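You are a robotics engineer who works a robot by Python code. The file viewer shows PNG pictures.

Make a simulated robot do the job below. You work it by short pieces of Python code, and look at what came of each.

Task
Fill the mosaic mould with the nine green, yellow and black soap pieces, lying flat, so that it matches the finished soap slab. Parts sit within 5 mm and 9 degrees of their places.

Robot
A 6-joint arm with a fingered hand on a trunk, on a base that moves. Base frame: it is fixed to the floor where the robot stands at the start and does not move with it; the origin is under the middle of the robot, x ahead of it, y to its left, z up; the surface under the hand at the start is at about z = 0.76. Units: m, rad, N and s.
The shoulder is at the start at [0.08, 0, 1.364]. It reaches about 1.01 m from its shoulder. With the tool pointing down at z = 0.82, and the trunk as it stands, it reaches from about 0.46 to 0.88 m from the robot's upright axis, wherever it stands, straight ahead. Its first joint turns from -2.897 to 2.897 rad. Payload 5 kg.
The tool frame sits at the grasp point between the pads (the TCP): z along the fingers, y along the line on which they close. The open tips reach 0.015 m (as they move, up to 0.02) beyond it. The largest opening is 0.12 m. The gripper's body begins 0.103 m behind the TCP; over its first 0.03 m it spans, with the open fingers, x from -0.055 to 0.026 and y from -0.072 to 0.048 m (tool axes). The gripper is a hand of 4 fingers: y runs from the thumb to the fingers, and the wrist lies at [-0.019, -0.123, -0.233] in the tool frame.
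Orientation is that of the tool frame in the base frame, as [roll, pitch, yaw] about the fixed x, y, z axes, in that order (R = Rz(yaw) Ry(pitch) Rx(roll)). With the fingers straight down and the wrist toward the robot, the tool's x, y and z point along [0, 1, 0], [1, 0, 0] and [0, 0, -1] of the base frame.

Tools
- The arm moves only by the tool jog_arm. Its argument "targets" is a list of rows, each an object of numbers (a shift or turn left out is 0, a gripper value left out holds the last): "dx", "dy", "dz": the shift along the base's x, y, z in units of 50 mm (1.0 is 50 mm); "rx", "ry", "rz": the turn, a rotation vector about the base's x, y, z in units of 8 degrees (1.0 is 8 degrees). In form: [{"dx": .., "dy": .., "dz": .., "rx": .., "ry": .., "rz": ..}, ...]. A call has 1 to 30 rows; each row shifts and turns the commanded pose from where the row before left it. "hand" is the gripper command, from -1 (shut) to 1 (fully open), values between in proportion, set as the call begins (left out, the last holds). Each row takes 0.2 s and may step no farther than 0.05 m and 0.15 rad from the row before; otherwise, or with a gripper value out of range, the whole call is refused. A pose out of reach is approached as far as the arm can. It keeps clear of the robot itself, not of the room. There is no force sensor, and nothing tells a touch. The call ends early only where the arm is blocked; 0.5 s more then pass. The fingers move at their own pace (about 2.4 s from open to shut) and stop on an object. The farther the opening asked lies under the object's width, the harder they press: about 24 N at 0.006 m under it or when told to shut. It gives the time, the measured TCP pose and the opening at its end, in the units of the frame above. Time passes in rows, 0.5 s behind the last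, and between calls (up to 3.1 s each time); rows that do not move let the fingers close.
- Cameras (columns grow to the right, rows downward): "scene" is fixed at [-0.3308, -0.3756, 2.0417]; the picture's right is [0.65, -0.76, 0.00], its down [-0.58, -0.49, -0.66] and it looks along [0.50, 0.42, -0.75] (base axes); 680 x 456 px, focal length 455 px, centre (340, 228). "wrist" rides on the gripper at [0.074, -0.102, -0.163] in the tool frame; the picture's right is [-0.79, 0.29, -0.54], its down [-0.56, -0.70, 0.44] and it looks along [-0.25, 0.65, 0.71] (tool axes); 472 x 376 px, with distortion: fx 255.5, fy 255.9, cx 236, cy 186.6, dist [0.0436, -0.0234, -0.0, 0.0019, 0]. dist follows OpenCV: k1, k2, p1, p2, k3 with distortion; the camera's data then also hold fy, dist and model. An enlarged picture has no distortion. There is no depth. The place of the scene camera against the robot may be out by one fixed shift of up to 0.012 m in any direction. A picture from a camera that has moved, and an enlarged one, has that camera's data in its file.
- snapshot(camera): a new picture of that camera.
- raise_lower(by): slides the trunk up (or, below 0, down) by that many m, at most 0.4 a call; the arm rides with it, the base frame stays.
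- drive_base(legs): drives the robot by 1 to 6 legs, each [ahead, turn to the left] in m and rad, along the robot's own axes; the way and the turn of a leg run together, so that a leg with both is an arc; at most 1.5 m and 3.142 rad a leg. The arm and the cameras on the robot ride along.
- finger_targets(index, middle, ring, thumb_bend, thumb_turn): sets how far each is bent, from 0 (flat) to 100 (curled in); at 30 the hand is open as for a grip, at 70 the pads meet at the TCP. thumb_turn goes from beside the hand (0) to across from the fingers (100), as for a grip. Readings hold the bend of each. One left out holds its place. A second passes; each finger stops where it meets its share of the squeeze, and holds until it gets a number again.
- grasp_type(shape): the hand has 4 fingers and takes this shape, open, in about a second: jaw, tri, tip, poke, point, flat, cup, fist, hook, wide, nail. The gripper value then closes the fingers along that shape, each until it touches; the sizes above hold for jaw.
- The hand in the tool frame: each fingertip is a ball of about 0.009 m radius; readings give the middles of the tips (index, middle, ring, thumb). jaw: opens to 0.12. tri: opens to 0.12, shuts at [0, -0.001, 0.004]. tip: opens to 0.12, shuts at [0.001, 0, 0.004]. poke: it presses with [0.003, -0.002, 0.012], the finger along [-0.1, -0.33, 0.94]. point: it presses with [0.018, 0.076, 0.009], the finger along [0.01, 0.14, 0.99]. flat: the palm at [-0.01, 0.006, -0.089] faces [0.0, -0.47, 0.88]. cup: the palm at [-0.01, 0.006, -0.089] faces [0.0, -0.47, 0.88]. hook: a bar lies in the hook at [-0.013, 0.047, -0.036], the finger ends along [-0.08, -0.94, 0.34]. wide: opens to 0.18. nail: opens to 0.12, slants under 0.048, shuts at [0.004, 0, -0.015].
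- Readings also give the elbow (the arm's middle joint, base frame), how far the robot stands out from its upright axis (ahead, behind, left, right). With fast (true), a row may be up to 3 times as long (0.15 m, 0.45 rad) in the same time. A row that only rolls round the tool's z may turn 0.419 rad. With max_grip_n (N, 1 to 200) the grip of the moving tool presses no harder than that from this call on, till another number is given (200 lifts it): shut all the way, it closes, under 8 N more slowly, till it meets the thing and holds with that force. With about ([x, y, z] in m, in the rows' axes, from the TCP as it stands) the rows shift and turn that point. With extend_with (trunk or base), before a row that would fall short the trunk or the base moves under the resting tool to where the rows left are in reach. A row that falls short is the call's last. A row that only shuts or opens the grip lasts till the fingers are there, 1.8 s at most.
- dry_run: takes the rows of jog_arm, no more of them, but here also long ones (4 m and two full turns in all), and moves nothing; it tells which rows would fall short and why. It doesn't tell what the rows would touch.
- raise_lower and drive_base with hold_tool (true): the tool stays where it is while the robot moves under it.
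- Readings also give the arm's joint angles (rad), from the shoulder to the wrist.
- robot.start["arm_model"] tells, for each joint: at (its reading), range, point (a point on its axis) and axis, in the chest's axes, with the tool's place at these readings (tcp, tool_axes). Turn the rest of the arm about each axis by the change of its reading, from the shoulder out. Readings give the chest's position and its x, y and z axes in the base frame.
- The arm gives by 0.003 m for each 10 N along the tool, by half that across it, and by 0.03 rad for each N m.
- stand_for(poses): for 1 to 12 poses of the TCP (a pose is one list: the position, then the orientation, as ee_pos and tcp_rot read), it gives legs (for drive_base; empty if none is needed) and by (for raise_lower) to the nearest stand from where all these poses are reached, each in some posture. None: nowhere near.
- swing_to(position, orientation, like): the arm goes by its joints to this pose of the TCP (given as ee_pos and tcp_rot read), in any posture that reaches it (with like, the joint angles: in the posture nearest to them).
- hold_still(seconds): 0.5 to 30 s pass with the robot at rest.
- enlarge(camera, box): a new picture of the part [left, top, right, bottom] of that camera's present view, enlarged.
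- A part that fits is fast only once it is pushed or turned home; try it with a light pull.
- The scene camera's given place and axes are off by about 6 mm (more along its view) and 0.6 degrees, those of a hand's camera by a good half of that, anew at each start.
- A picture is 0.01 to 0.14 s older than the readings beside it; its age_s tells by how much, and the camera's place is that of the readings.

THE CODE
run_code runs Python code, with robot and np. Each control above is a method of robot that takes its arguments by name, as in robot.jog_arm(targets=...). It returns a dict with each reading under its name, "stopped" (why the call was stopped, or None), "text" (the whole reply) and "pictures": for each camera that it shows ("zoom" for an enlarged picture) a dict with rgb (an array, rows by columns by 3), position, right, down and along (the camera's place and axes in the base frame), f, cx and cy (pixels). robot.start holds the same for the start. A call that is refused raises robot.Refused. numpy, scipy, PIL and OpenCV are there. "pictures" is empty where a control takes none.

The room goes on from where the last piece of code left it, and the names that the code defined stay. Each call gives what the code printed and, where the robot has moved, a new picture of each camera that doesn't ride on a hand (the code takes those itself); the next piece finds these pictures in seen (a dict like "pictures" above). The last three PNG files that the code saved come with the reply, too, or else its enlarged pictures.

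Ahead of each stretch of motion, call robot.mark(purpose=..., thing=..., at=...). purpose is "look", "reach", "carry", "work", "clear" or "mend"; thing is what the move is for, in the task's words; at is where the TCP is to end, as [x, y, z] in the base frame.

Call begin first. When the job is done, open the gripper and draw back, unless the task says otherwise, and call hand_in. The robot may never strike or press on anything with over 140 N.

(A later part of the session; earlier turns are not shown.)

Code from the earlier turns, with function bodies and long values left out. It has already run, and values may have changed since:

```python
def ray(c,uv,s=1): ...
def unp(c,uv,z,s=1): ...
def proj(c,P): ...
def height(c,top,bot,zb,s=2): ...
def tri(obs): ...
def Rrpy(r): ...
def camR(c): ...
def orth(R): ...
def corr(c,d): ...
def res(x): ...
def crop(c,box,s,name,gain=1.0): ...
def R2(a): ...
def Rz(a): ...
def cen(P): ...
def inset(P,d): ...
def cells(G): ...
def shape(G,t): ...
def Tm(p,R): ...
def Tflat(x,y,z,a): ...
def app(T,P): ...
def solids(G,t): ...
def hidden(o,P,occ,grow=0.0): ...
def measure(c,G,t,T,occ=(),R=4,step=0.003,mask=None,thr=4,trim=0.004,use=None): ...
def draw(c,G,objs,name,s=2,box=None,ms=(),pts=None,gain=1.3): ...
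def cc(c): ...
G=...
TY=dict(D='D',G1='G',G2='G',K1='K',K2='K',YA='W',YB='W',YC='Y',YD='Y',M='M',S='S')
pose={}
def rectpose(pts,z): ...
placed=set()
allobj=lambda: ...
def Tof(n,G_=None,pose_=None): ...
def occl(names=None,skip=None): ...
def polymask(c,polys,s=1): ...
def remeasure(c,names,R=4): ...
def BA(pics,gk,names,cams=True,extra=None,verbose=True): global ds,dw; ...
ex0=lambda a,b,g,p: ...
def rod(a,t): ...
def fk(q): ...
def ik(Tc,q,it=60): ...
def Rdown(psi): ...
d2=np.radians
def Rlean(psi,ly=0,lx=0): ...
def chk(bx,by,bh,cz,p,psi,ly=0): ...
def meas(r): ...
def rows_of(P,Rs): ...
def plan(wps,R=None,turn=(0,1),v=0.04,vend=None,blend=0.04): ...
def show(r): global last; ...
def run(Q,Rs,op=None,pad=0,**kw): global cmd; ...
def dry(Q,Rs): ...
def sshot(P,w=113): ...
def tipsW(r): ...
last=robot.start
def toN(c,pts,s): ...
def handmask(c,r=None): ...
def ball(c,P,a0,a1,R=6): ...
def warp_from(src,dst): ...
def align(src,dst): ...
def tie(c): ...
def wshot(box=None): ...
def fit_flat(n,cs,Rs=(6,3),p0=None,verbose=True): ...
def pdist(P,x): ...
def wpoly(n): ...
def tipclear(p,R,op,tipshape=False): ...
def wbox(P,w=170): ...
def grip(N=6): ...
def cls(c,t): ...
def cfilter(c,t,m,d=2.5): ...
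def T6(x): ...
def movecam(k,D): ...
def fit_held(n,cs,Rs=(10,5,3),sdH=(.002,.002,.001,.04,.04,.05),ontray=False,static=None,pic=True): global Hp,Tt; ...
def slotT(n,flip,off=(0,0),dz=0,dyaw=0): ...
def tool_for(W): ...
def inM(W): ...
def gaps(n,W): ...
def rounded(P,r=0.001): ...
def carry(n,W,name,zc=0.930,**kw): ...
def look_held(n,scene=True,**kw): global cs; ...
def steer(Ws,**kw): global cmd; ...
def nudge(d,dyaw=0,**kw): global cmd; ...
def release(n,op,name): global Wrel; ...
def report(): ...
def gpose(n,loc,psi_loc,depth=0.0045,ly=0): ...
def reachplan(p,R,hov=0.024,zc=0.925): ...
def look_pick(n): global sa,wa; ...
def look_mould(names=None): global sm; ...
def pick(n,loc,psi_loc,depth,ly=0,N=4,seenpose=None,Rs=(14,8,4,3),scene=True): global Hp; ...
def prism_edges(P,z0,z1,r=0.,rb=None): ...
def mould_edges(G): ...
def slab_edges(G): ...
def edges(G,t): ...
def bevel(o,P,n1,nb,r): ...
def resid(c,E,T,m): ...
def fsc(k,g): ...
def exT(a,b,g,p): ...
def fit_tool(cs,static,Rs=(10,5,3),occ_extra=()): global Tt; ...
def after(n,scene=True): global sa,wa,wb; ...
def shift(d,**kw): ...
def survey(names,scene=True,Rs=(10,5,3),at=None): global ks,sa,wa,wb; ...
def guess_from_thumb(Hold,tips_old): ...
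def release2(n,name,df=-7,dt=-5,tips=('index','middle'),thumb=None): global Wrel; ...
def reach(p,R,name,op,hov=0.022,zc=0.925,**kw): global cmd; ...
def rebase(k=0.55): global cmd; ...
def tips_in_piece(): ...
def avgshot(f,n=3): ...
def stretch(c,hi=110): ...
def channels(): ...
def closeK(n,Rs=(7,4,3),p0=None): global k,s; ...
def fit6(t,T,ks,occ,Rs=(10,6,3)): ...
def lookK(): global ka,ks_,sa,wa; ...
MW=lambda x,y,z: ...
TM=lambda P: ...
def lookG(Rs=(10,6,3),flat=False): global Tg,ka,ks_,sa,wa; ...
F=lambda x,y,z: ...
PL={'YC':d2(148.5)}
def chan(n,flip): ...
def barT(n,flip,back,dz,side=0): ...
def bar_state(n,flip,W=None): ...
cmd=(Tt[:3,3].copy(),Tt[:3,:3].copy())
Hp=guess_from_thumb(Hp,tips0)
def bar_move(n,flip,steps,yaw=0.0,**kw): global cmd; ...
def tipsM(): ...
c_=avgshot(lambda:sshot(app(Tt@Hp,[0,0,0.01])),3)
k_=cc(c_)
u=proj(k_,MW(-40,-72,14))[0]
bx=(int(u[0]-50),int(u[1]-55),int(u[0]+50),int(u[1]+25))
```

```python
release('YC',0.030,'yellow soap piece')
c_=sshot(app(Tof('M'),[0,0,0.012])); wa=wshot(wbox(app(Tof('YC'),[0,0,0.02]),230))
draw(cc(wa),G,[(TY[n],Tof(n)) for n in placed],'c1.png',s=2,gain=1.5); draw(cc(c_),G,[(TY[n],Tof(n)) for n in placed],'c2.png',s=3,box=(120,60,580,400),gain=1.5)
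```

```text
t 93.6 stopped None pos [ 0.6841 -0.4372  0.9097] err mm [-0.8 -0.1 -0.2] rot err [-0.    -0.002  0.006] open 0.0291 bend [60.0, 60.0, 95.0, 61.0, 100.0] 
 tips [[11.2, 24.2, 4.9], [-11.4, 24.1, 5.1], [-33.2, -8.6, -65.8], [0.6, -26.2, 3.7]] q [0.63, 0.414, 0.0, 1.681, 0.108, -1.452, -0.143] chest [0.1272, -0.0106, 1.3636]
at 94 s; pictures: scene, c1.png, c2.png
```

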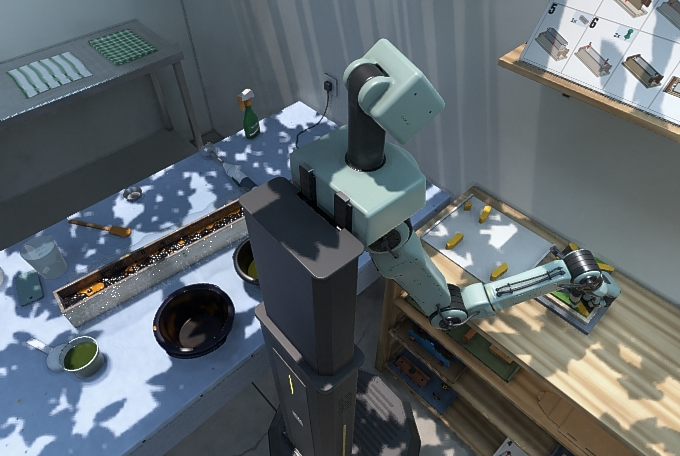

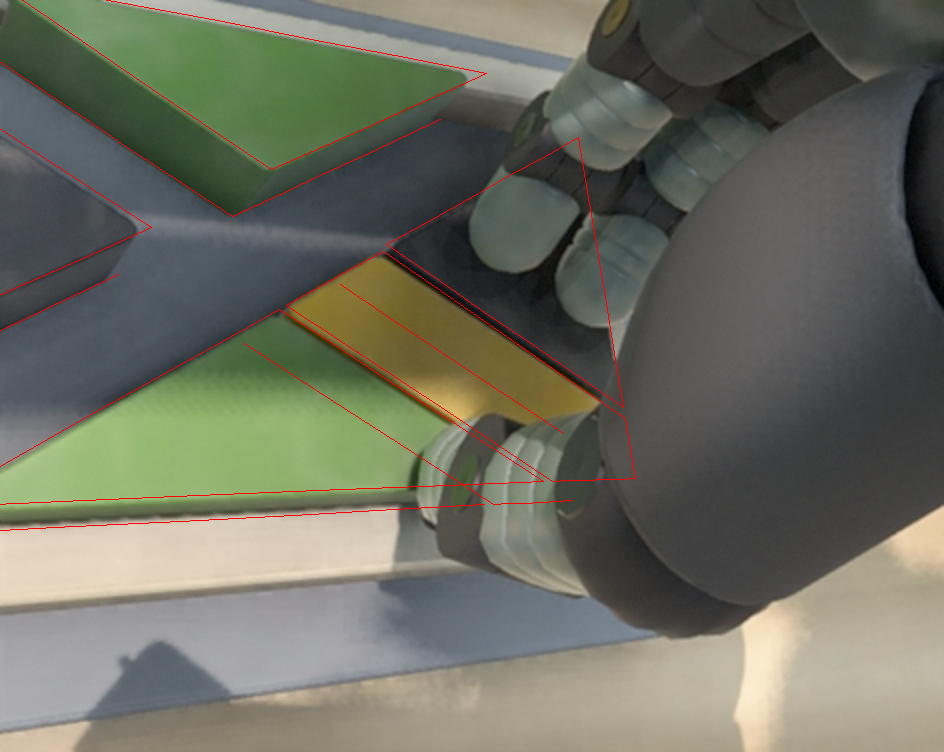

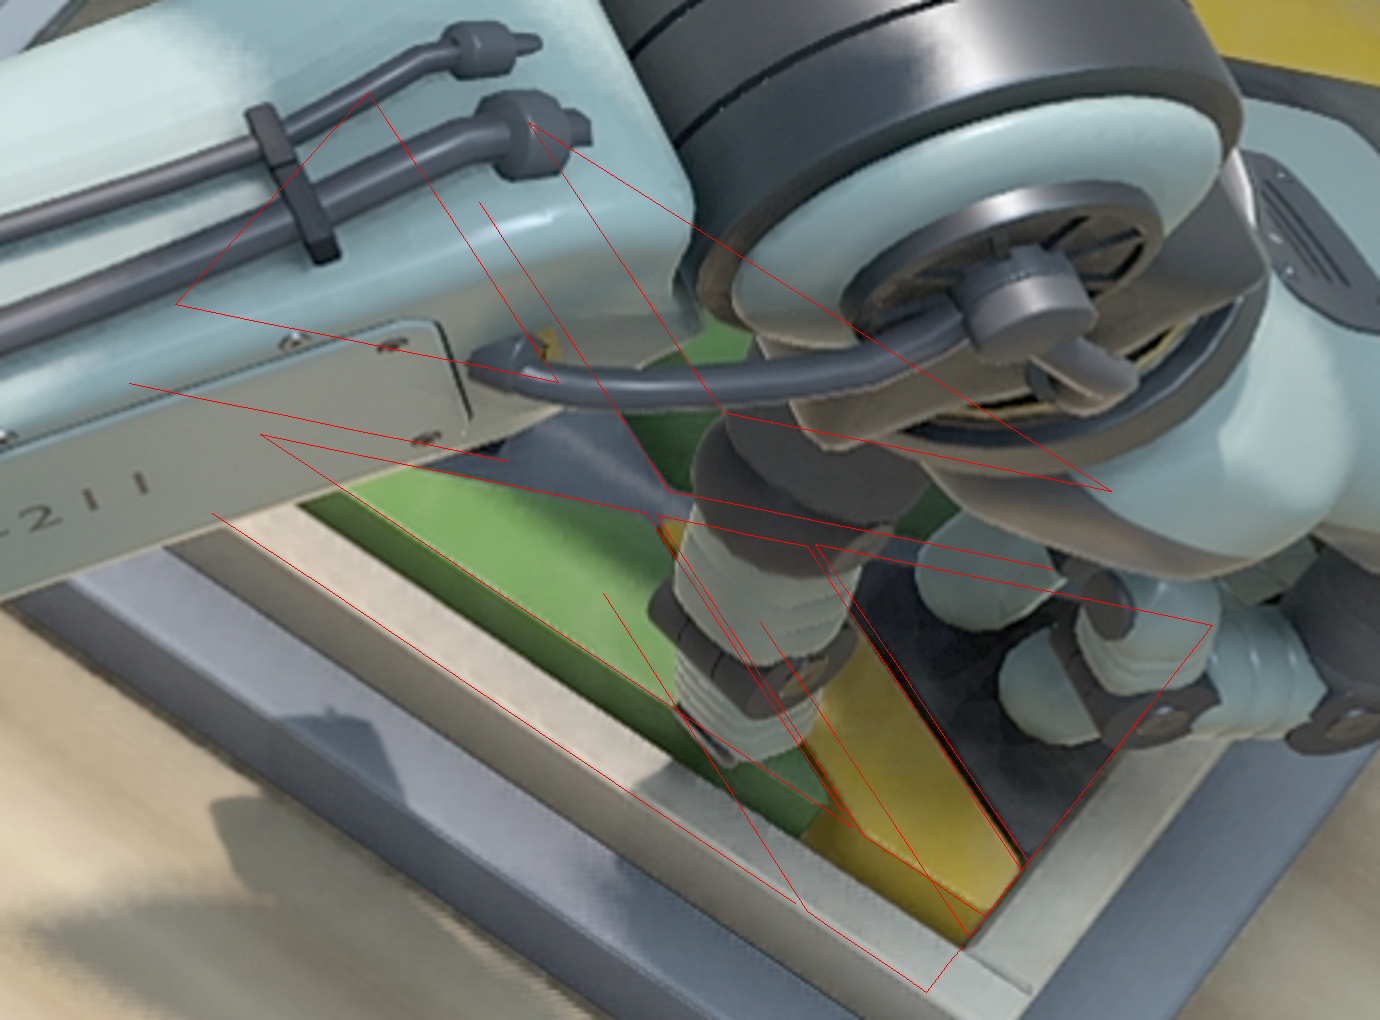

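```python
PL['YA']=d2(211.5)
p,R=gpose('YA',(0,0),PL['YA'],depth=0.003); print(p); tipclear(p,R,0.036)
cmd=(Tt[:3,3].copy(),Tt[:3,:3].copy()); a=cmd[0]
Q,Rs=plan([np.r_[a[:2],0.938],np.r_[p[:2],0.925],p+[0,0,0.024]],R,turn=(0.12,0.9),blend=0.02,vend=0.008); print(len(Q)); dry(Q,Rs)
```

```text
[ 0.8534 -0.0422  0.8824]
  tip [(8.2, 'YA'), (73.2, 'D')]
  tip [(8.2, 'YA'), (74.8, 'D')]
  tip [(6.1, 'YA'), (17.0, 'D')]
15
15 every row is in reach
fingertips at the last pose, as now bent (base frame): [[0.869, -0.064, 0.903], [0.847, -0.068, 0.903], [0.819, -0.04, 0.974], [0.849, -0.017, 0.904]]
at 94 s; pictures: scene
```

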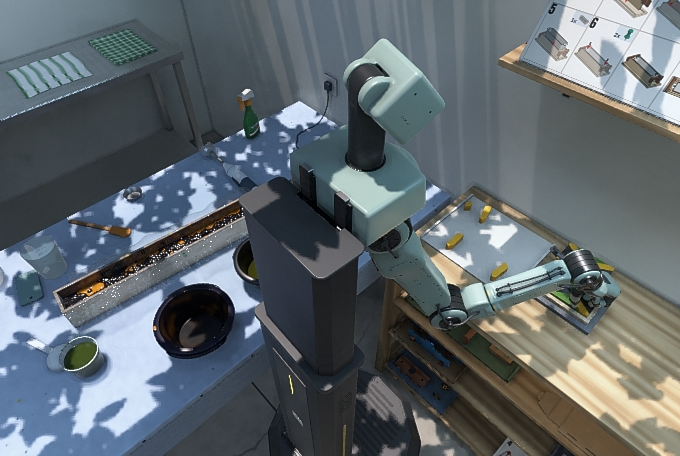

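```python
robot.mark(purpose='reach',thing='yellow soap piece',at=p.tolist()); run(Q,Rs,op=0.036)
sp=look_pick('YA'); look_mould(); print(channels())
```

```text
t 97.0 stopped None pos [ 0.8546 -0.0417  0.9066] err mm [1.2 0.5 0.2] rot err [-0.004 -0.003 -0.   ] open 0.0335 bend [58.0, 58.0, 95.0, 59.0, 100.0] 
 tips [[11.3, 26.6, 4.2], [-10.6, 27.1, 5.4], [-33.2, -9.0, -65.7], [-0.7, -28.4, 3.8]] q [-0.314, 0.653, 0.0, 1.253, -0.675, -1.819, 1.342] chest [0.1274, -0.0103, 1.3637]
YA [ 0.8537 -0.0425] 69.27 [50] med 0.22
 seen by wrist, off [ 0.5 -1. ] -0.2
mould moved [ 0.04 -0.01  0.04]
G1 off mm [-0.  -0.1] turn 0.1 {'near': 0.7, 'YC': 1.1}
G2 off mm [1.1 0.9] turn 0.1 {'far': -0.3}
K1 off mm [ 1.7 -1.7] turn 0.1 {'right': -1.0, 'YC': 2.2}
K2 off mm [0.3 0.8] turn -0.0 {'left': -0.1}
YC off mm [ 0.8 -0. ] turn 0.9 {'near': 1.8, 'right': 0.4, 'K1': 2.2, 'G1': 1.1}
{'far left': [2.5, 2.5], 'near left': [2.7, 2.8], 'far right': [2.8, 2.8], 'near right': [4.3, 4.3]}
at 97 s; pictures: scene, c1.png, c2.png, c3.png
```

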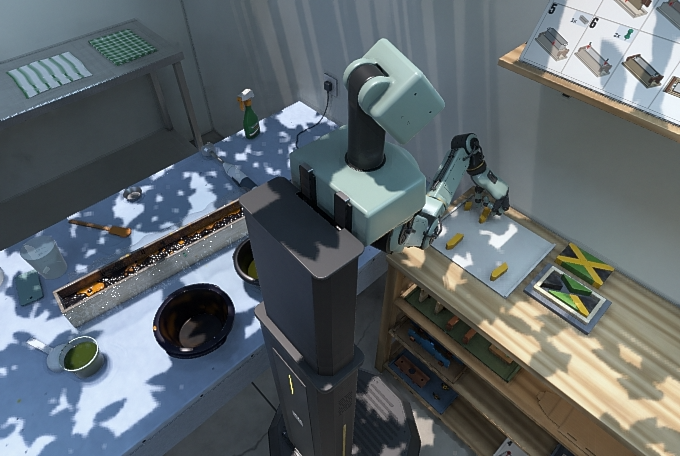

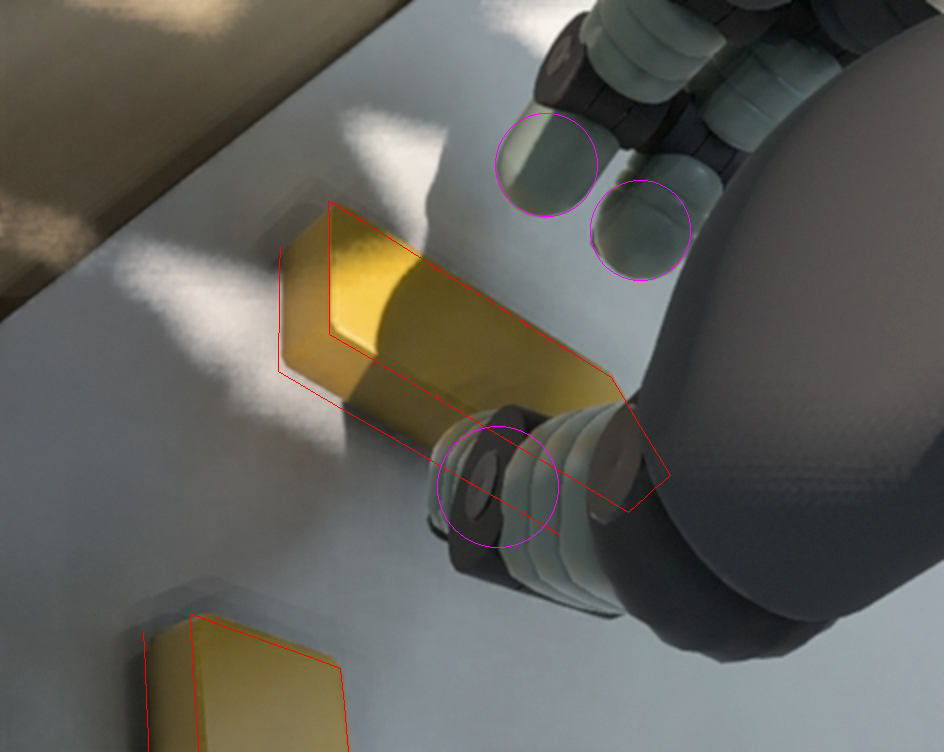

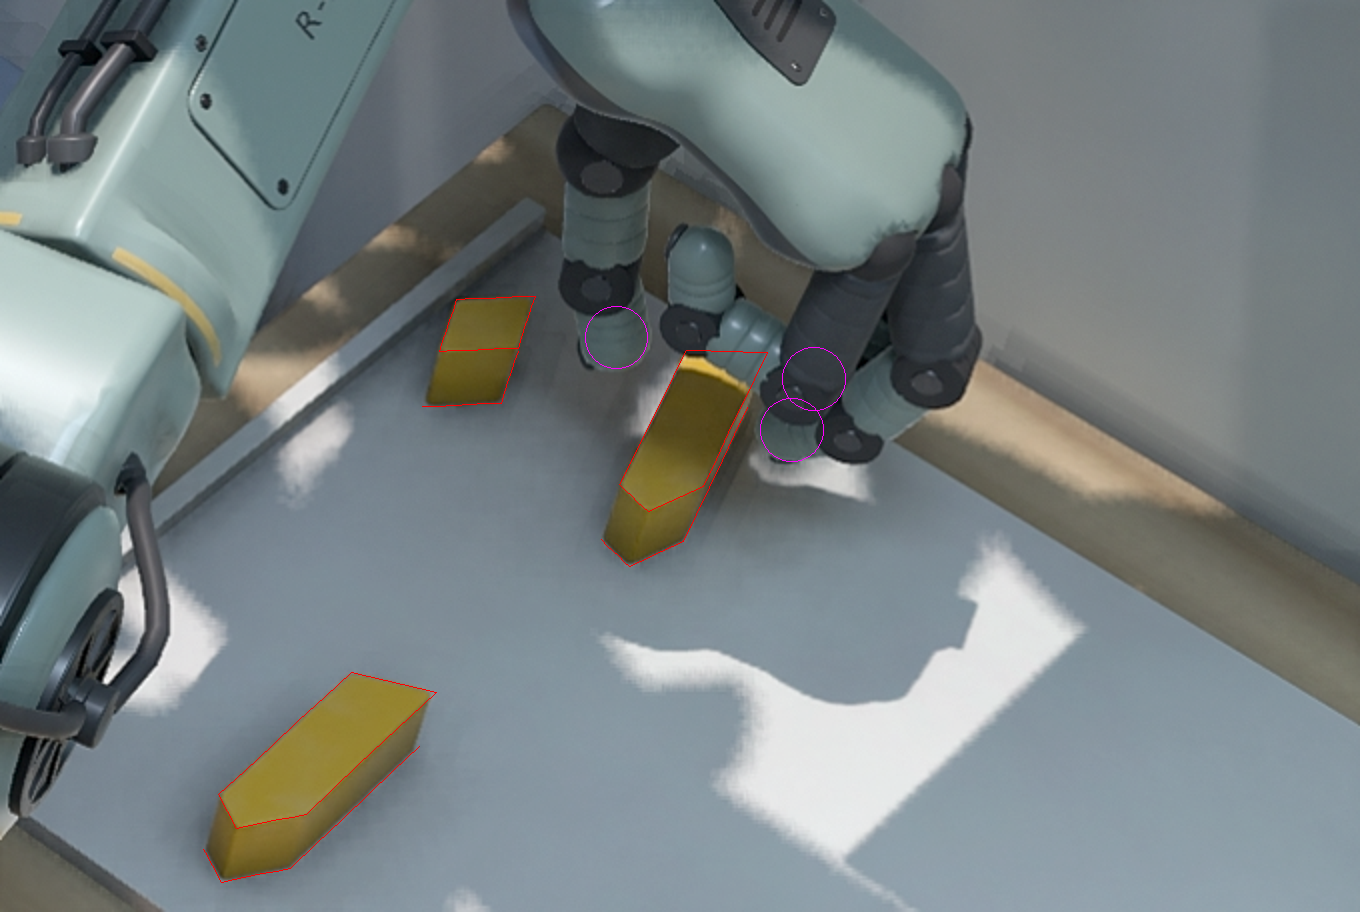

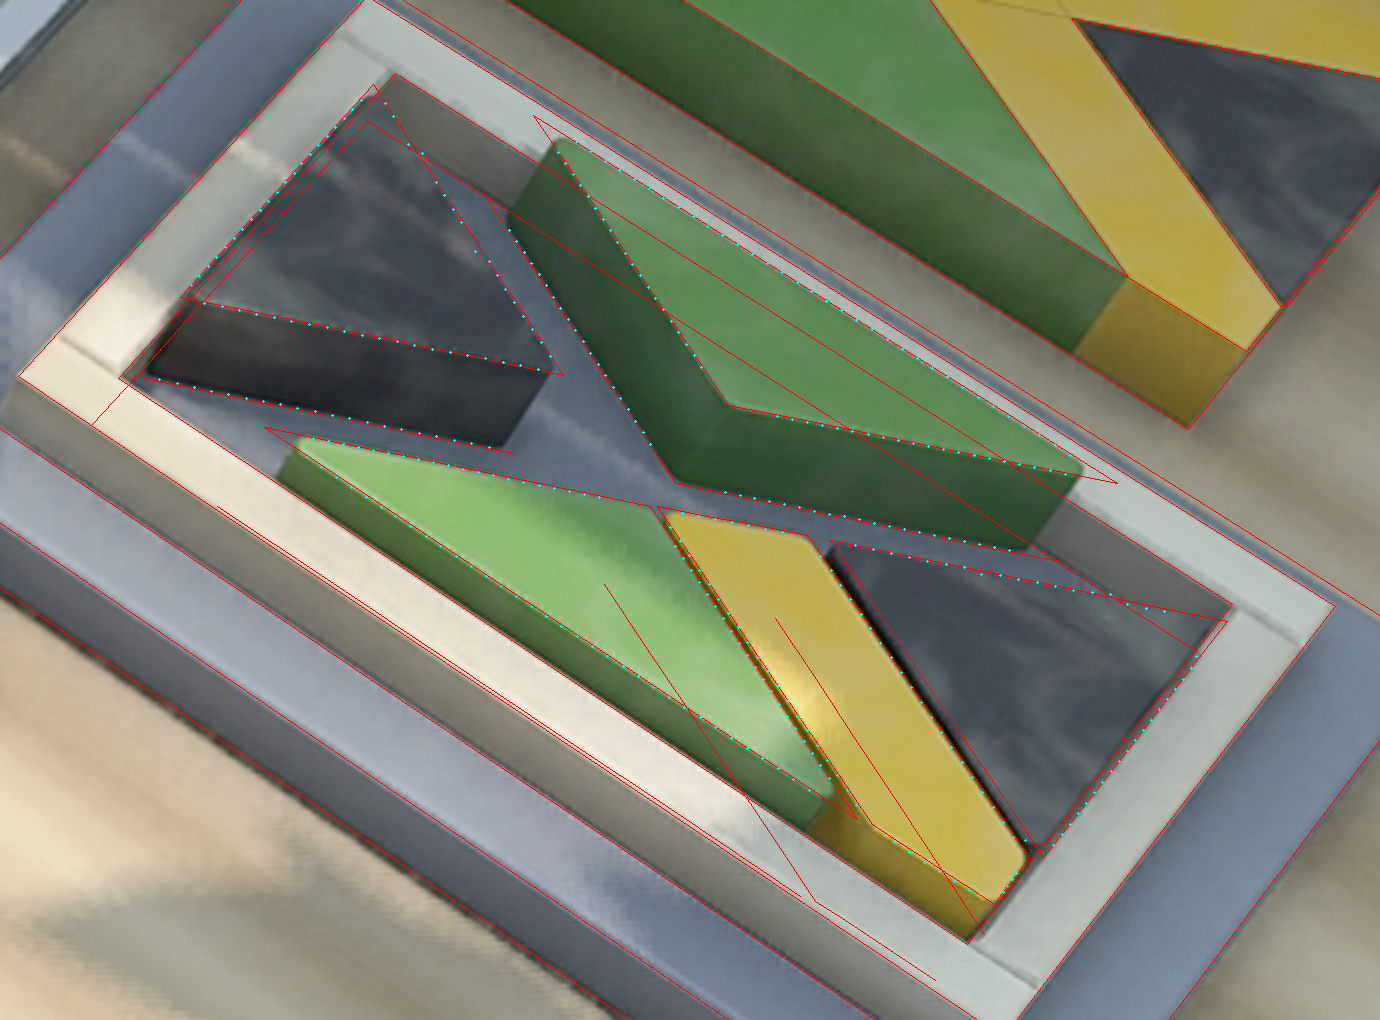

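```python
def setoff(n,flip,off):
    T=slotT(n,flip,np.array(off)/1000); pose[n]=np.r_[T[:2,3],np.arctan2(T[1,0],T[0,0])]
def setoff(n,flip,off):
    c=cen(cells(G)[TY[n]])*(-1 if flip else 1)+np.array(off)/1000; pose[n]=np.r_[app(Tof('M'),np.r_[c,0])[:2],pose['M'][2]+(np.pi if flip else 0)]
setoff('K1',True,(1.1,-0.6)); report()
pick('YA',(0,0),PL['YA'],depth=0.0032,N=3,seenpose=sp,Rs=(10,6,3)); tips_in_piece()
```

```text
G1 off mm [-0.  -0.1] turn 0.1 {'near': 0.7, 'YC': 1.1}
G2 off mm [1.1 0.9] turn 0.1 {'far': -0.3}
K1 off mm [ 1.1 -0.6] turn 0.0 {'right': 0.1, 'YC': 1.1}
K2 off mm [0.3 0.8] turn -0.0 {'left': -0.1}
YC off mm [ 0.8 -0. ] turn 0.9 {'near': 1.8, 'right': 0.4, 'K1': 1.1, 'G1': 1.1}
t 98.1 stopped None pos [ 0.8542 -0.0442  0.8821] err mm [ 0.3 -0.9 -0.1] rot err [-0.005 -0.004 -0.   ] open 0.0335 bend [58.0, 58.0, 95.0, 59.0, 100.0] 
 tips [[11.3, 26.6, 4.2], [-10.6, 27.1, 5.4], [-33.2, -9.0, -65.7], [-0.7, -28.4, 3.8]] q [-0.309, 0.641, 0.0, 1.204, -0.665, -1.766, 1.379] chest [0.1274, -0.0104, 1.3636]
t 99.4 stopped None pos [ 0.8543 -0.044   0.8821] err mm [ 0.4 -0.7 -0.1] rot err [-0.006 -0.002  0.003] open 0.0169 bend [63.0, 63.0, 97.0, 65.0, 100.0] 
 tips [[12.4, 18.8, 5.7], [-11.0, 19.3, 4.8], [-33.2, -7.7, -69.4], [0.1, -18.1, 4.5]] q [-0.309, 0.639, 0.0, 1.206, -0.665, -1.766, 1.379] chest [0.1274, -0.0103, 1.3636]
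tool corr [ 0.5 -0.4  0.1  0.1  0.1  0.1] in-hand change mm [-3.6 -1.2  0.4] deg [-0.  -0.8  0.8] sd [0.25 0.22 0.48] [0.36 0.46 0.34] [(41, 0.28), (15, 0.31), (78, 0.33), (0, 0)]
 piece [ 0.8538 -0.0441  0.8581] rpy [-0.  -0.8 70.1]
 gaps ({'far': -97.2, 'left': -309.9}, 'low', np.float64(-9.2)) in mould frame [103.4 366.7  -8.9]
tips on piece [[-8.7, -21.0, 18.5], [-21.1, -1.1, 19.6], [16.7, 8.5, 19.1]]
at 99 s; pictures: scene, c1.png, c2.png
```

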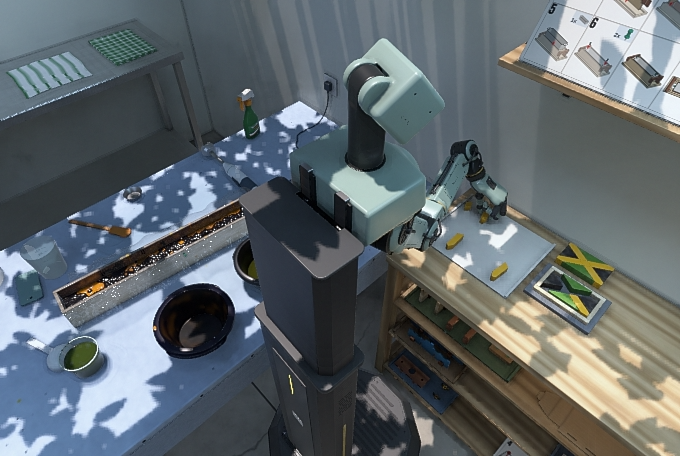

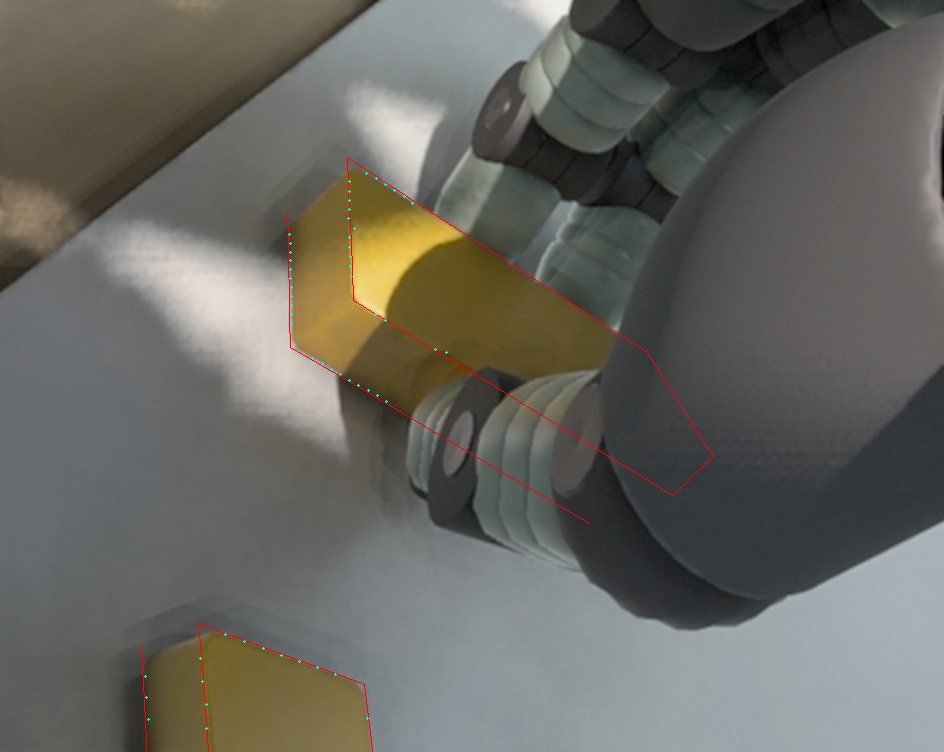

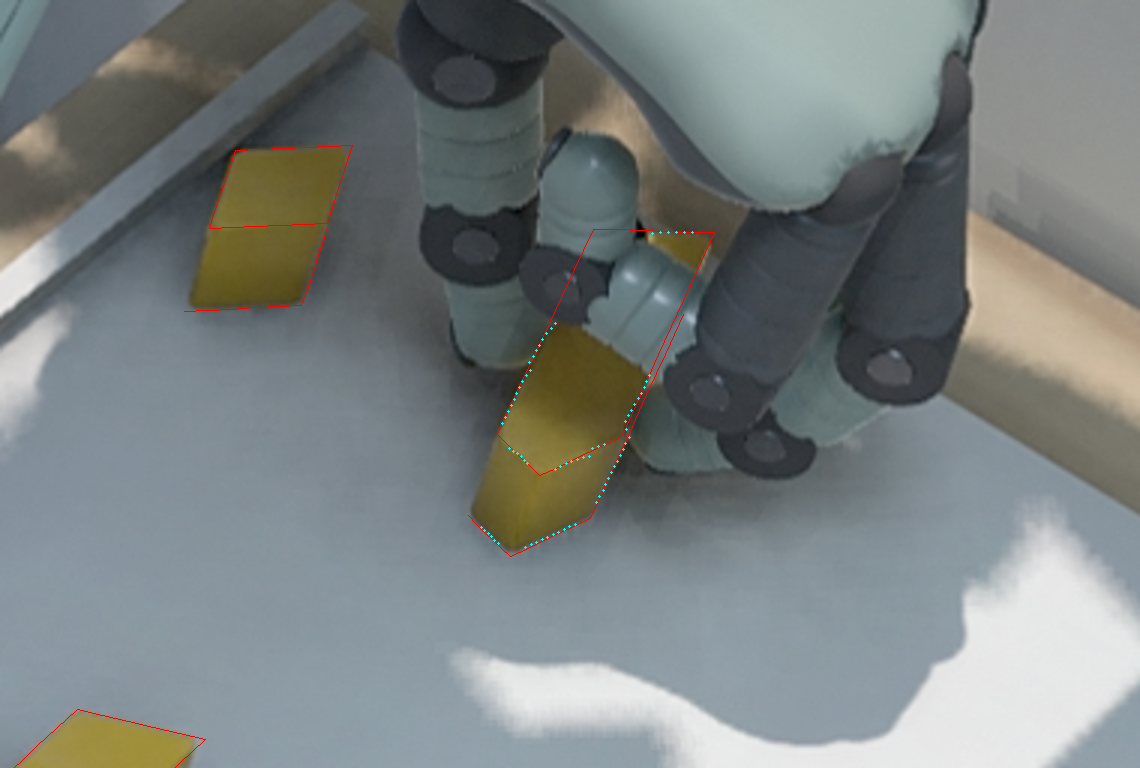

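```python
W=barT('YA',True,2,29.5); print(inM(W)[:3,3]*1000,gaps('YA',W))
cmd=(Tt[:3,3].copy(),Tt[:3,:3].copy()); tips0=last['fingertips']
p,R=tool_for(W); a=cmd[0]; Q,Rs=plan([np.r_[a[:2],0.93],np.r_[p[:2],max(0.93,p[2]+0.012)],p],R,turn=(0.12,0.88),blend=0.025,vend=0.006)
r_=robot.dry_run(targets=rows_of(Q,Rs)); print(r_['text'][:200])
if 'every row is in reach' in r_['text']:
    carry('YA',W,'yellow soap piece',zc=0.930,pad=1)
    Hp=guess_from_thumb(Hp,tips0); look_held('YA',scene=False); bar_state('YA',True); tips_in_piece(); print(tipsM())
    c_=sshot(app(Tof('M'),[0,0,0.012])); draw(cc(c_),G,[('W',Tt@Hp)],'c2.png',s=2,gain=1.5)
```

```text
[ 24.5951 -38.1414  29.5   ] ({'far': 1.0, 'right': 3.0, 'K1': 1.4, 'YC': 1.4, 'G2': 1.4}, 'low', np.float64(29.5))
every row is in reach
fingertips at the last pose, as now bent (base frame): [[0.744, -0.42, 0.917], [0.754, -0.441, 0.917], [0.737, -0.472, 0.991], [0.715, -0.446, 0.917]]
20 rows
t 104.0 stopped None pos [ 0.7305 -0.4408  0.9206] err mm [-2.2 -2.8  0.2] rot err [ 0.004  0.003 -0.004] open 0.0175 bend [63.0, 63.0, 99.0, 65.0, 100.0] 
 tips [[12.4, 18.8, 5.7], [-11.0, 19.3, 4.8], [-33.1, -6.7, -72.2], [0.1, -18.1, 4.5]] q [0.712, 0.752, 0.0, 1.108, 0.634, -1.634, -1.182] chest [0.1271, -0.0106, 1.3636]
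tool corr [-1.   1.7  0.   0.9 -0.1 -0.5] in-hand change mm [ 0.4 -0.3  0.1] deg [ 0.3 -0.2 -0.4] sd [0.62 0.27 0.93] [1.19 0.81 1.17] [(46, 0.14), (235, 0.28)]
 piece [ 0.733  -0.4415  0.8968] rpy [  0.1  -0.4 173.6]
 gaps ({'far': 1.7, 'right': 0.0, 'K1': -0.8, 'YC': 0.6, 'G2': 2.9}, 'low', np.float64(29.7)) in mould frame [ 24.  -40.9  29.8]
 bar: back -0.0 side(+ to black) 1.9 z 29.8 yaw -0.6  top leans outward 0.1, to black -0.4 deg
tips on piece [[-9.0, -20.7, 18.5], [-21.5, -0.9, 19.5], [16.2, 9.0, 18.9]]
[[ 33.3 -20.2  48.3]
 [ 45.7 -40.1  49.2]
 [  7.9 -49.6  48.9]]
at 104 s; pictures: scene, c1.png, c2.png
```

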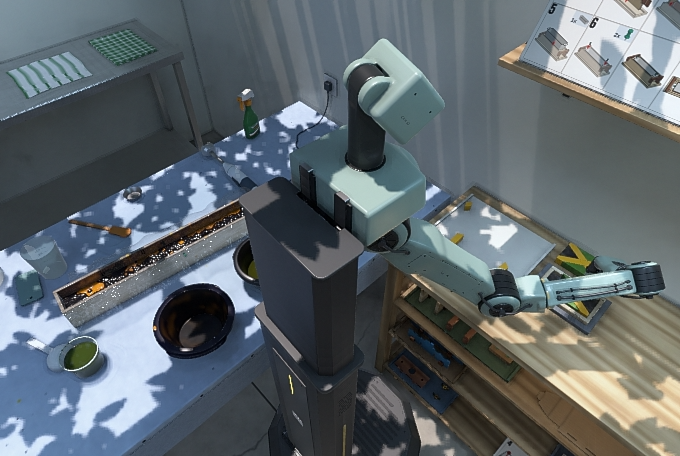

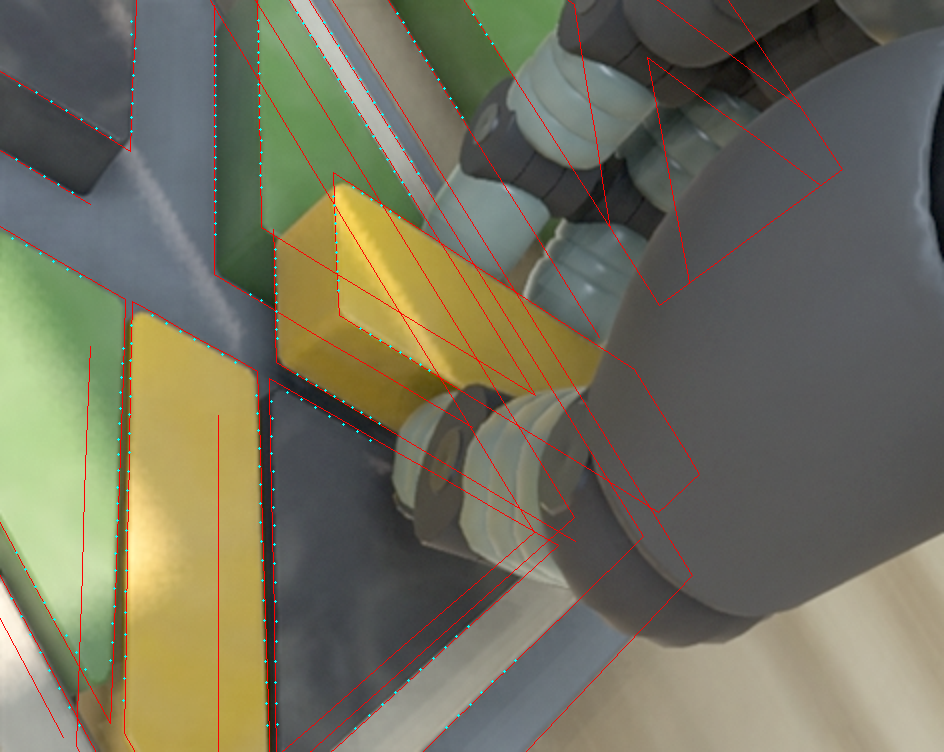

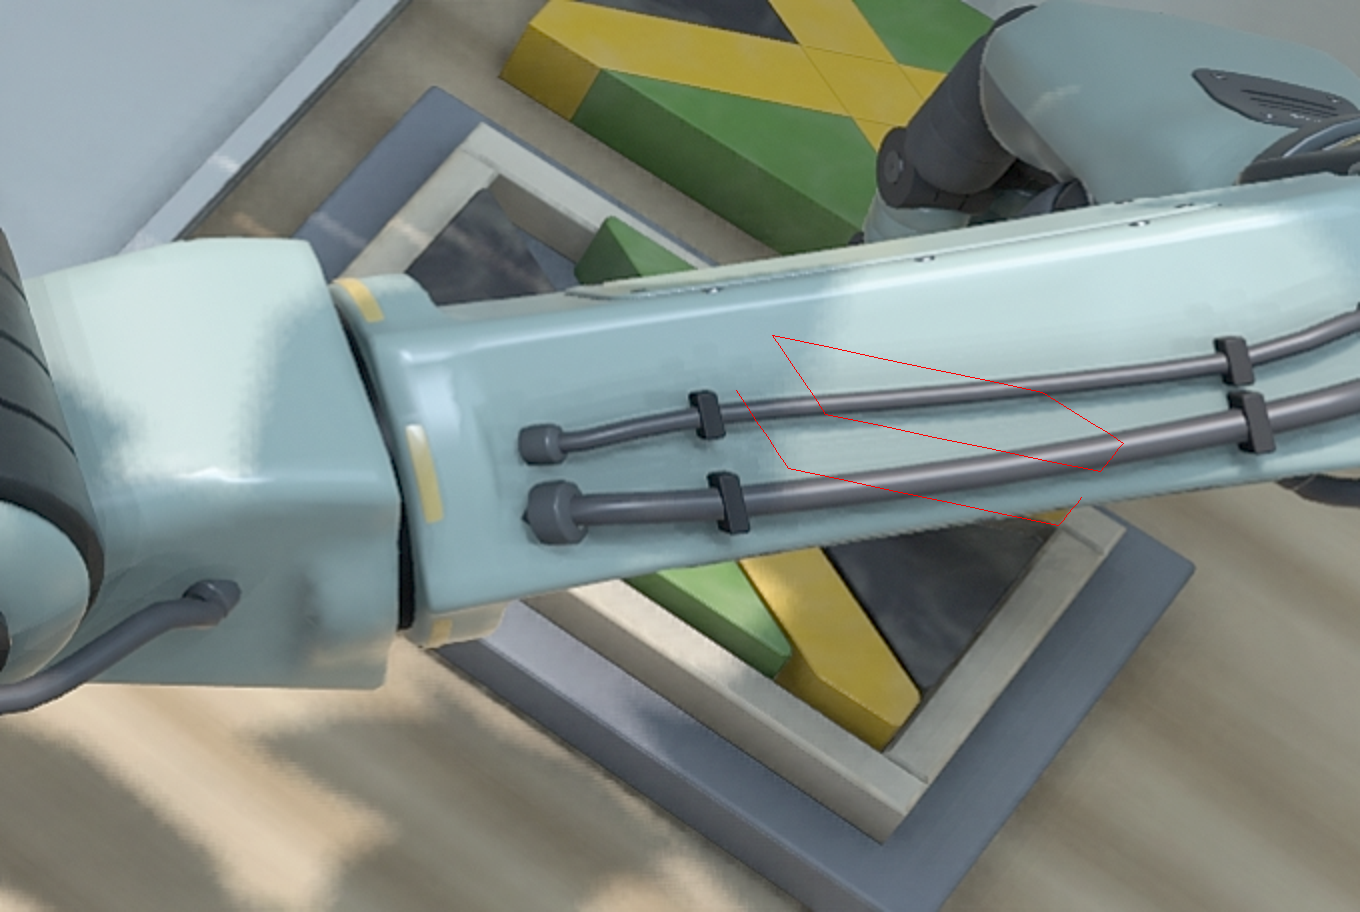

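```python
bar_move('YA',True,[(1.5,0,26.0)],pad=1)
look_held('YA',scene=False,sdH=(0.0006,0.0006,0.0005,0.012,0.012,0.012)); bar_state('YA',True); print(tipsM())
```

```text
t 104.6 stopped None pos [ 0.7335 -0.4371  0.9187] err mm [0.  1.7 1.9] rot err [ 0.  0. -0.] open 0.0175 bend [63.0, 63.0, 99.0, 65.0, 100.0] 
 tips [[12.4, 18.8, 5.7], [-11.0, 19.3, 4.8], [-33.1, -6.7, -72.2], [0.1, -18.1, 4.5]] q [0.709, 0.75, 0.0, 1.103, 0.635, -1.632, -1.189] chest [0.1274, -0.0107, 1.3637]
tool corr [-1.5 -0.3  0.8  1.1 -0.3 -0.5] in-hand change mm [0. 0. 0.] deg [ 0.   0.  -0.1] sd [0.33 0.24 0.45] [0.6  0.53 0.58] [(45, 0.14), (231, 0.31)]
 piece [ 0.7344 -0.439   0.8941] rpy [  0.2  -0.4 174.1]
 gaps ({'far': 0.4, 'right': 2.8, 'K1': 1.8, 'YC': 1.9, 'G2': 0.9}, 'low', np.float64(27.0)) in mould frame [ 25.2 -38.3  27.1]
 bar: back 1.5 side(+ to black) -0.4 z 27.1 yaw -0.1  top leans outward 0.0, to black -0.5 deg
[[ 34.3 -17.5  45.5]
 [ 46.9 -37.3  46.5]
 [  9.1 -47.2  46.2]]
at 105 s; pictures: scene, c1.png
```

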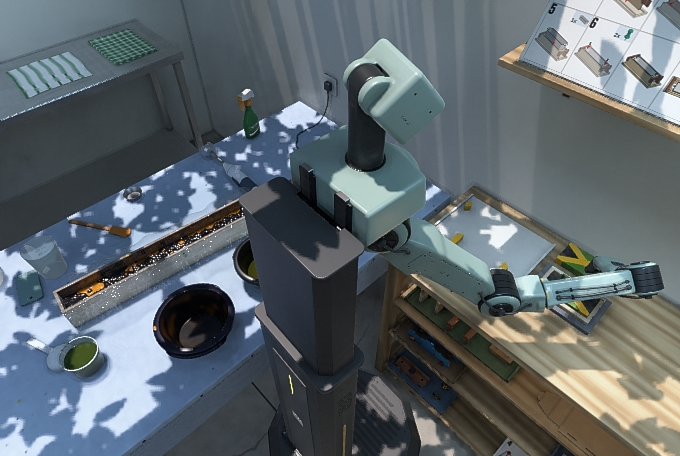

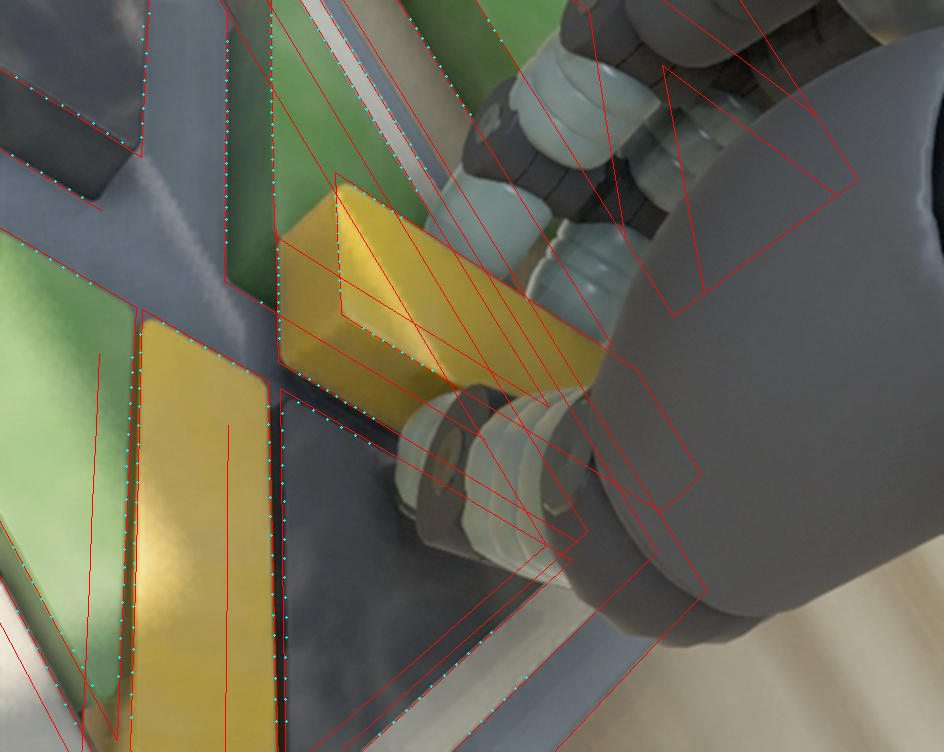

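```python
bar_move('YA',True,[(1.5,0.3,23.5),(1.3,0.4,19.0)],pad=1)
look_held('YA',scene=False,sdH=(0.0008,0.0008,0.0008,0.015,0.015,0.015)); bar_state('YA',True); print(tipsM())
```

```text
t 105.3 stopped None pos [ 0.7323 -0.4367  0.9087] err mm [-1.   2.4 -1.1] rot err [ 0.001 -0.001 -0.002] open 0.0175 bend [63.0, 63.0, 99.0, 65.0, 100.0] 
 tips [[12.4, 18.8, 5.7], [-11.0, 19.3, 4.8], [-33.1, -6.7, -72.2], [0.1, -18.1, 4.5]] q [0.709, 0.745, 0.0, 1.086, 0.634, -1.614, -1.203] chest [0.1273, -0.0106, 1.3637]
tool corr [-2.1  0.6 -0.1  0.6 -0.1 -0.2] in-hand change mm [-0. -0.  0.] deg [ 0.   0.1 -0.1] sd [0.48 0.33 0.69] [0.73 0.69 0.73] [(36, 0.11), (221, 0.28)]
 piece [ 0.7343 -0.4387  0.885 ] rpy [  0.2  -0.3 174. ]
 gaps ({'far': 0.5, 'right': 3.0, 'K1': 1.7, 'YC': 1.9, 'G2': 0.8}, 'low', np.float64(18.0)) in mould frame [ 25.1 -38.   18.1]
 bar: back 1.8 side(+ to black) -0.4 z 18.1 yaw -0.2  top leans outward -0.0, to black -0.3 deg
[[ 34.1 -17.3  36.5]
 [ 46.7 -37.1  37.4]
 [  9.  -47.   37.1]]
at 105 s; pictures: scene, c1.png
```

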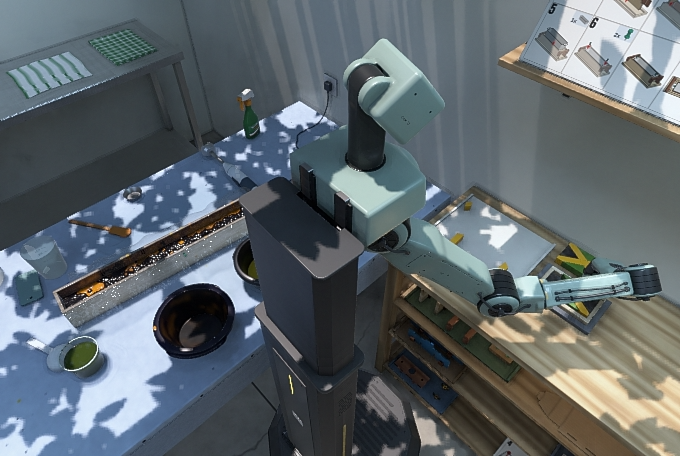

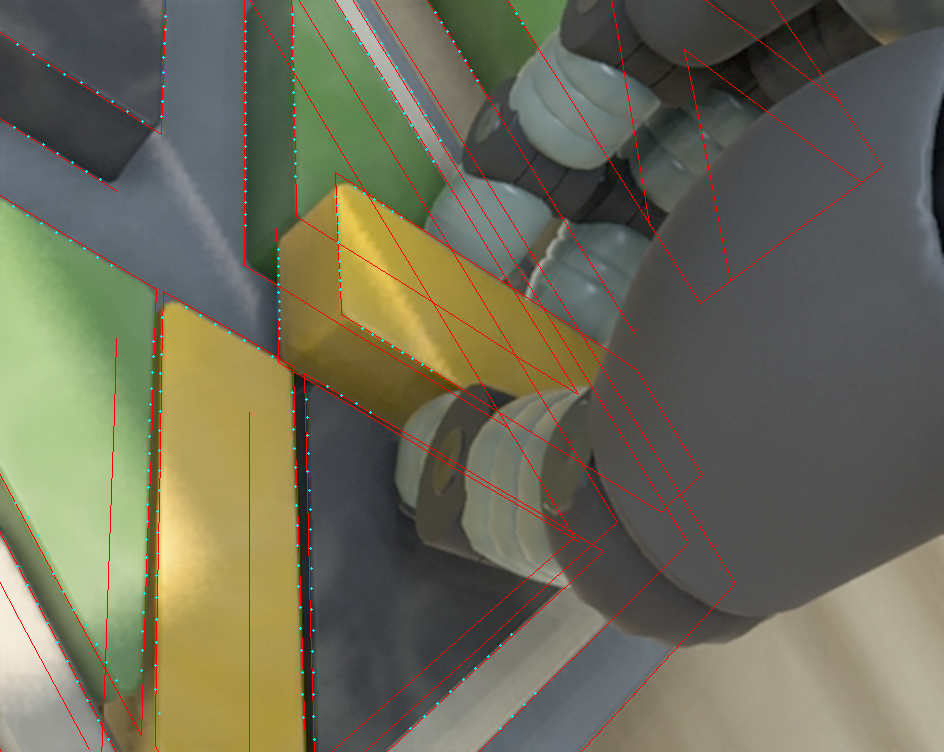

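```python
nudge((-0.6,-0.9,0.9),pad=1)
look_held('YA',scene=False,sdH=(0.0006,0.0006,0.0005,0.012,0.012,0.012)); bar_state('YA',True); print(tipsM())
```

```text
t 105.8 stopped None pos [ 0.732  -0.4387  0.9112] err mm [-1.   0.5  1.5] rot err [ 0. -0. -0.] open 0.0176 bend [63.0, 64.0, 99.0, 65.0, 100.0] 
 tips [[12.4, 18.8, 5.7], [-12.5, 17.8, 4.8], [-33.1, -6.7, -72.2], [0.4, -18.7, 4.0]] q [0.71, 0.745, 0.0, 1.087, 0.635, -1.616, -1.203] chest [0.1273, -0.0106, 1.3637]
tool corr [-0.9  0.6  1.1  0.9 -0.1 -0.3] in-hand change mm [-0.1  0.1  0. ] deg [-0.1  0.3 -0.3] sd [0.36 0.3  0.45] [0.61 0.59 0.59] [(37, 0.31), (222, 0.34)]
 piece [ 0.7337 -0.4397  0.8864] rpy [  0.1  -0.  173.7]
 gaps ({'far': 1.1, 'right': 1.9, 'K1': 0.6, 'YC': 1.2, 'G2': 1.6}, 'low', np.float64(19.4)) in mould frame [ 24.6 -39.1  19.5]
 bar: back 1.2 side(+ to black) 0.5 z 19.5 yaw -0.4  top leans outward -0.1, to black -0.1 deg
[[ 33.4 -18.3  37.8]
 [ 45.5 -40.1  38.7]
 [  7.6 -48.   38.9]]
at 106 s; pictures: scene, c1.png
```

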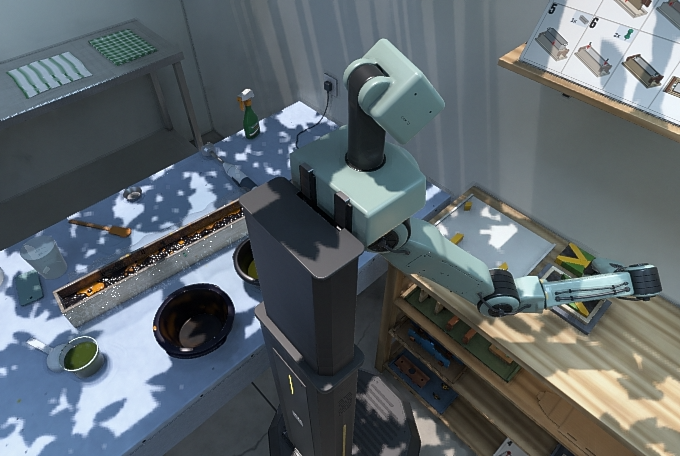

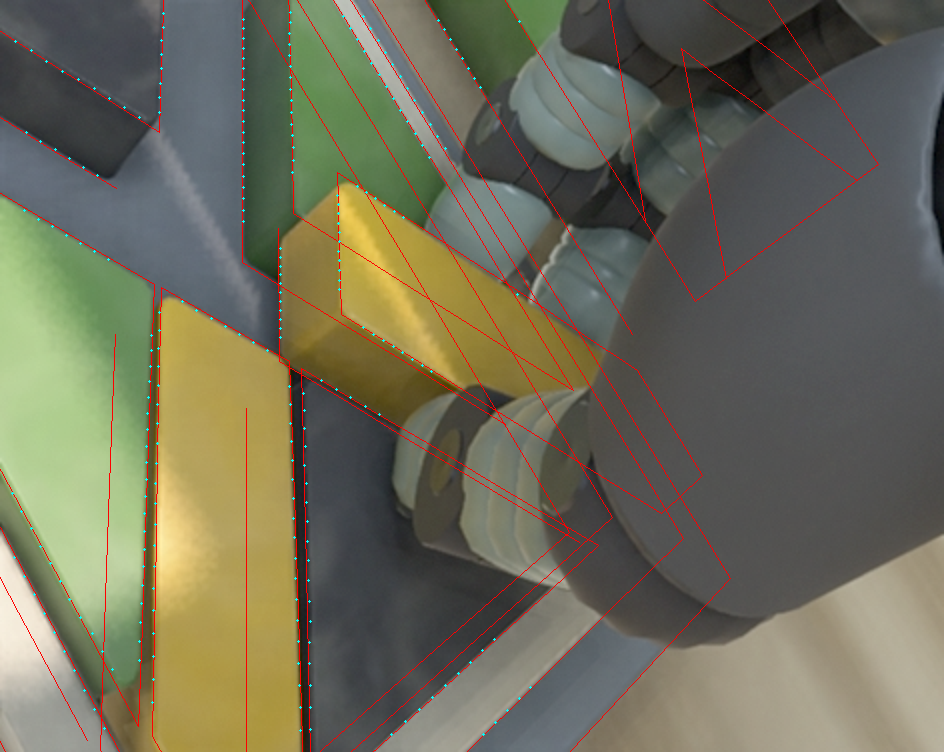

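```python
release('YA',0.032,'yellow soap piece')
survey(['YA'],scene=False,Rs=(6,4,3))
```

```text
t 107.3 stopped None pos [ 0.7319 -0.4386  0.9114] err mm [-1.1  0.6  1.7] rot err [ 0. -0. -0.] open 0.0297 bend [59.0, 59.0, 95.0, 60.0, 100.0] 
 tips [[11.6, 25.1, 4.9], [-12.4, 25.0, 4.2], [-33.0, -7.6, -66.1], [-0.1, -25.8, 3.6]] q [0.71, 0.747, 0.0, 1.087, 0.635, -1.616, -1.203] chest [0.1273, -0.0106, 1.3636]
tool [ 0.7325 -0.4394  0.9106] corr [-1.   0.2  0.8  2.   0.7  0.4] 1310 0.18
G1 off mm [-0.  -0.1] turn 0.1 {'near': 0.7, 'YC': 1.1}
G2 off mm [1.1 0.9] turn 0.1 {'far': -0.3, 'YA': 1.5}
K1 off mm [ 1.1 -0.6] turn 0.0 {'right': 0.1, 'YA': 1.0, 'YC': 1.1}
K2 off mm [0.3 0.8] turn -0.0 {'left': -0.1}
YA off mm [-0.6  2.5] turn 0.3 {'far': 1.3, 'right': 3.3, 'K1': 1.0, 'YC': 1.1, 'G2': 1.5}
YC off mm [ 0.8 -0. ] turn 0.9 {'near': 1.8, 'right': 0.4, 'K1': 1.1, 'YA': 1.1, 'G1': 1.1}
at 107 s; pictures: scene, c1.png
```

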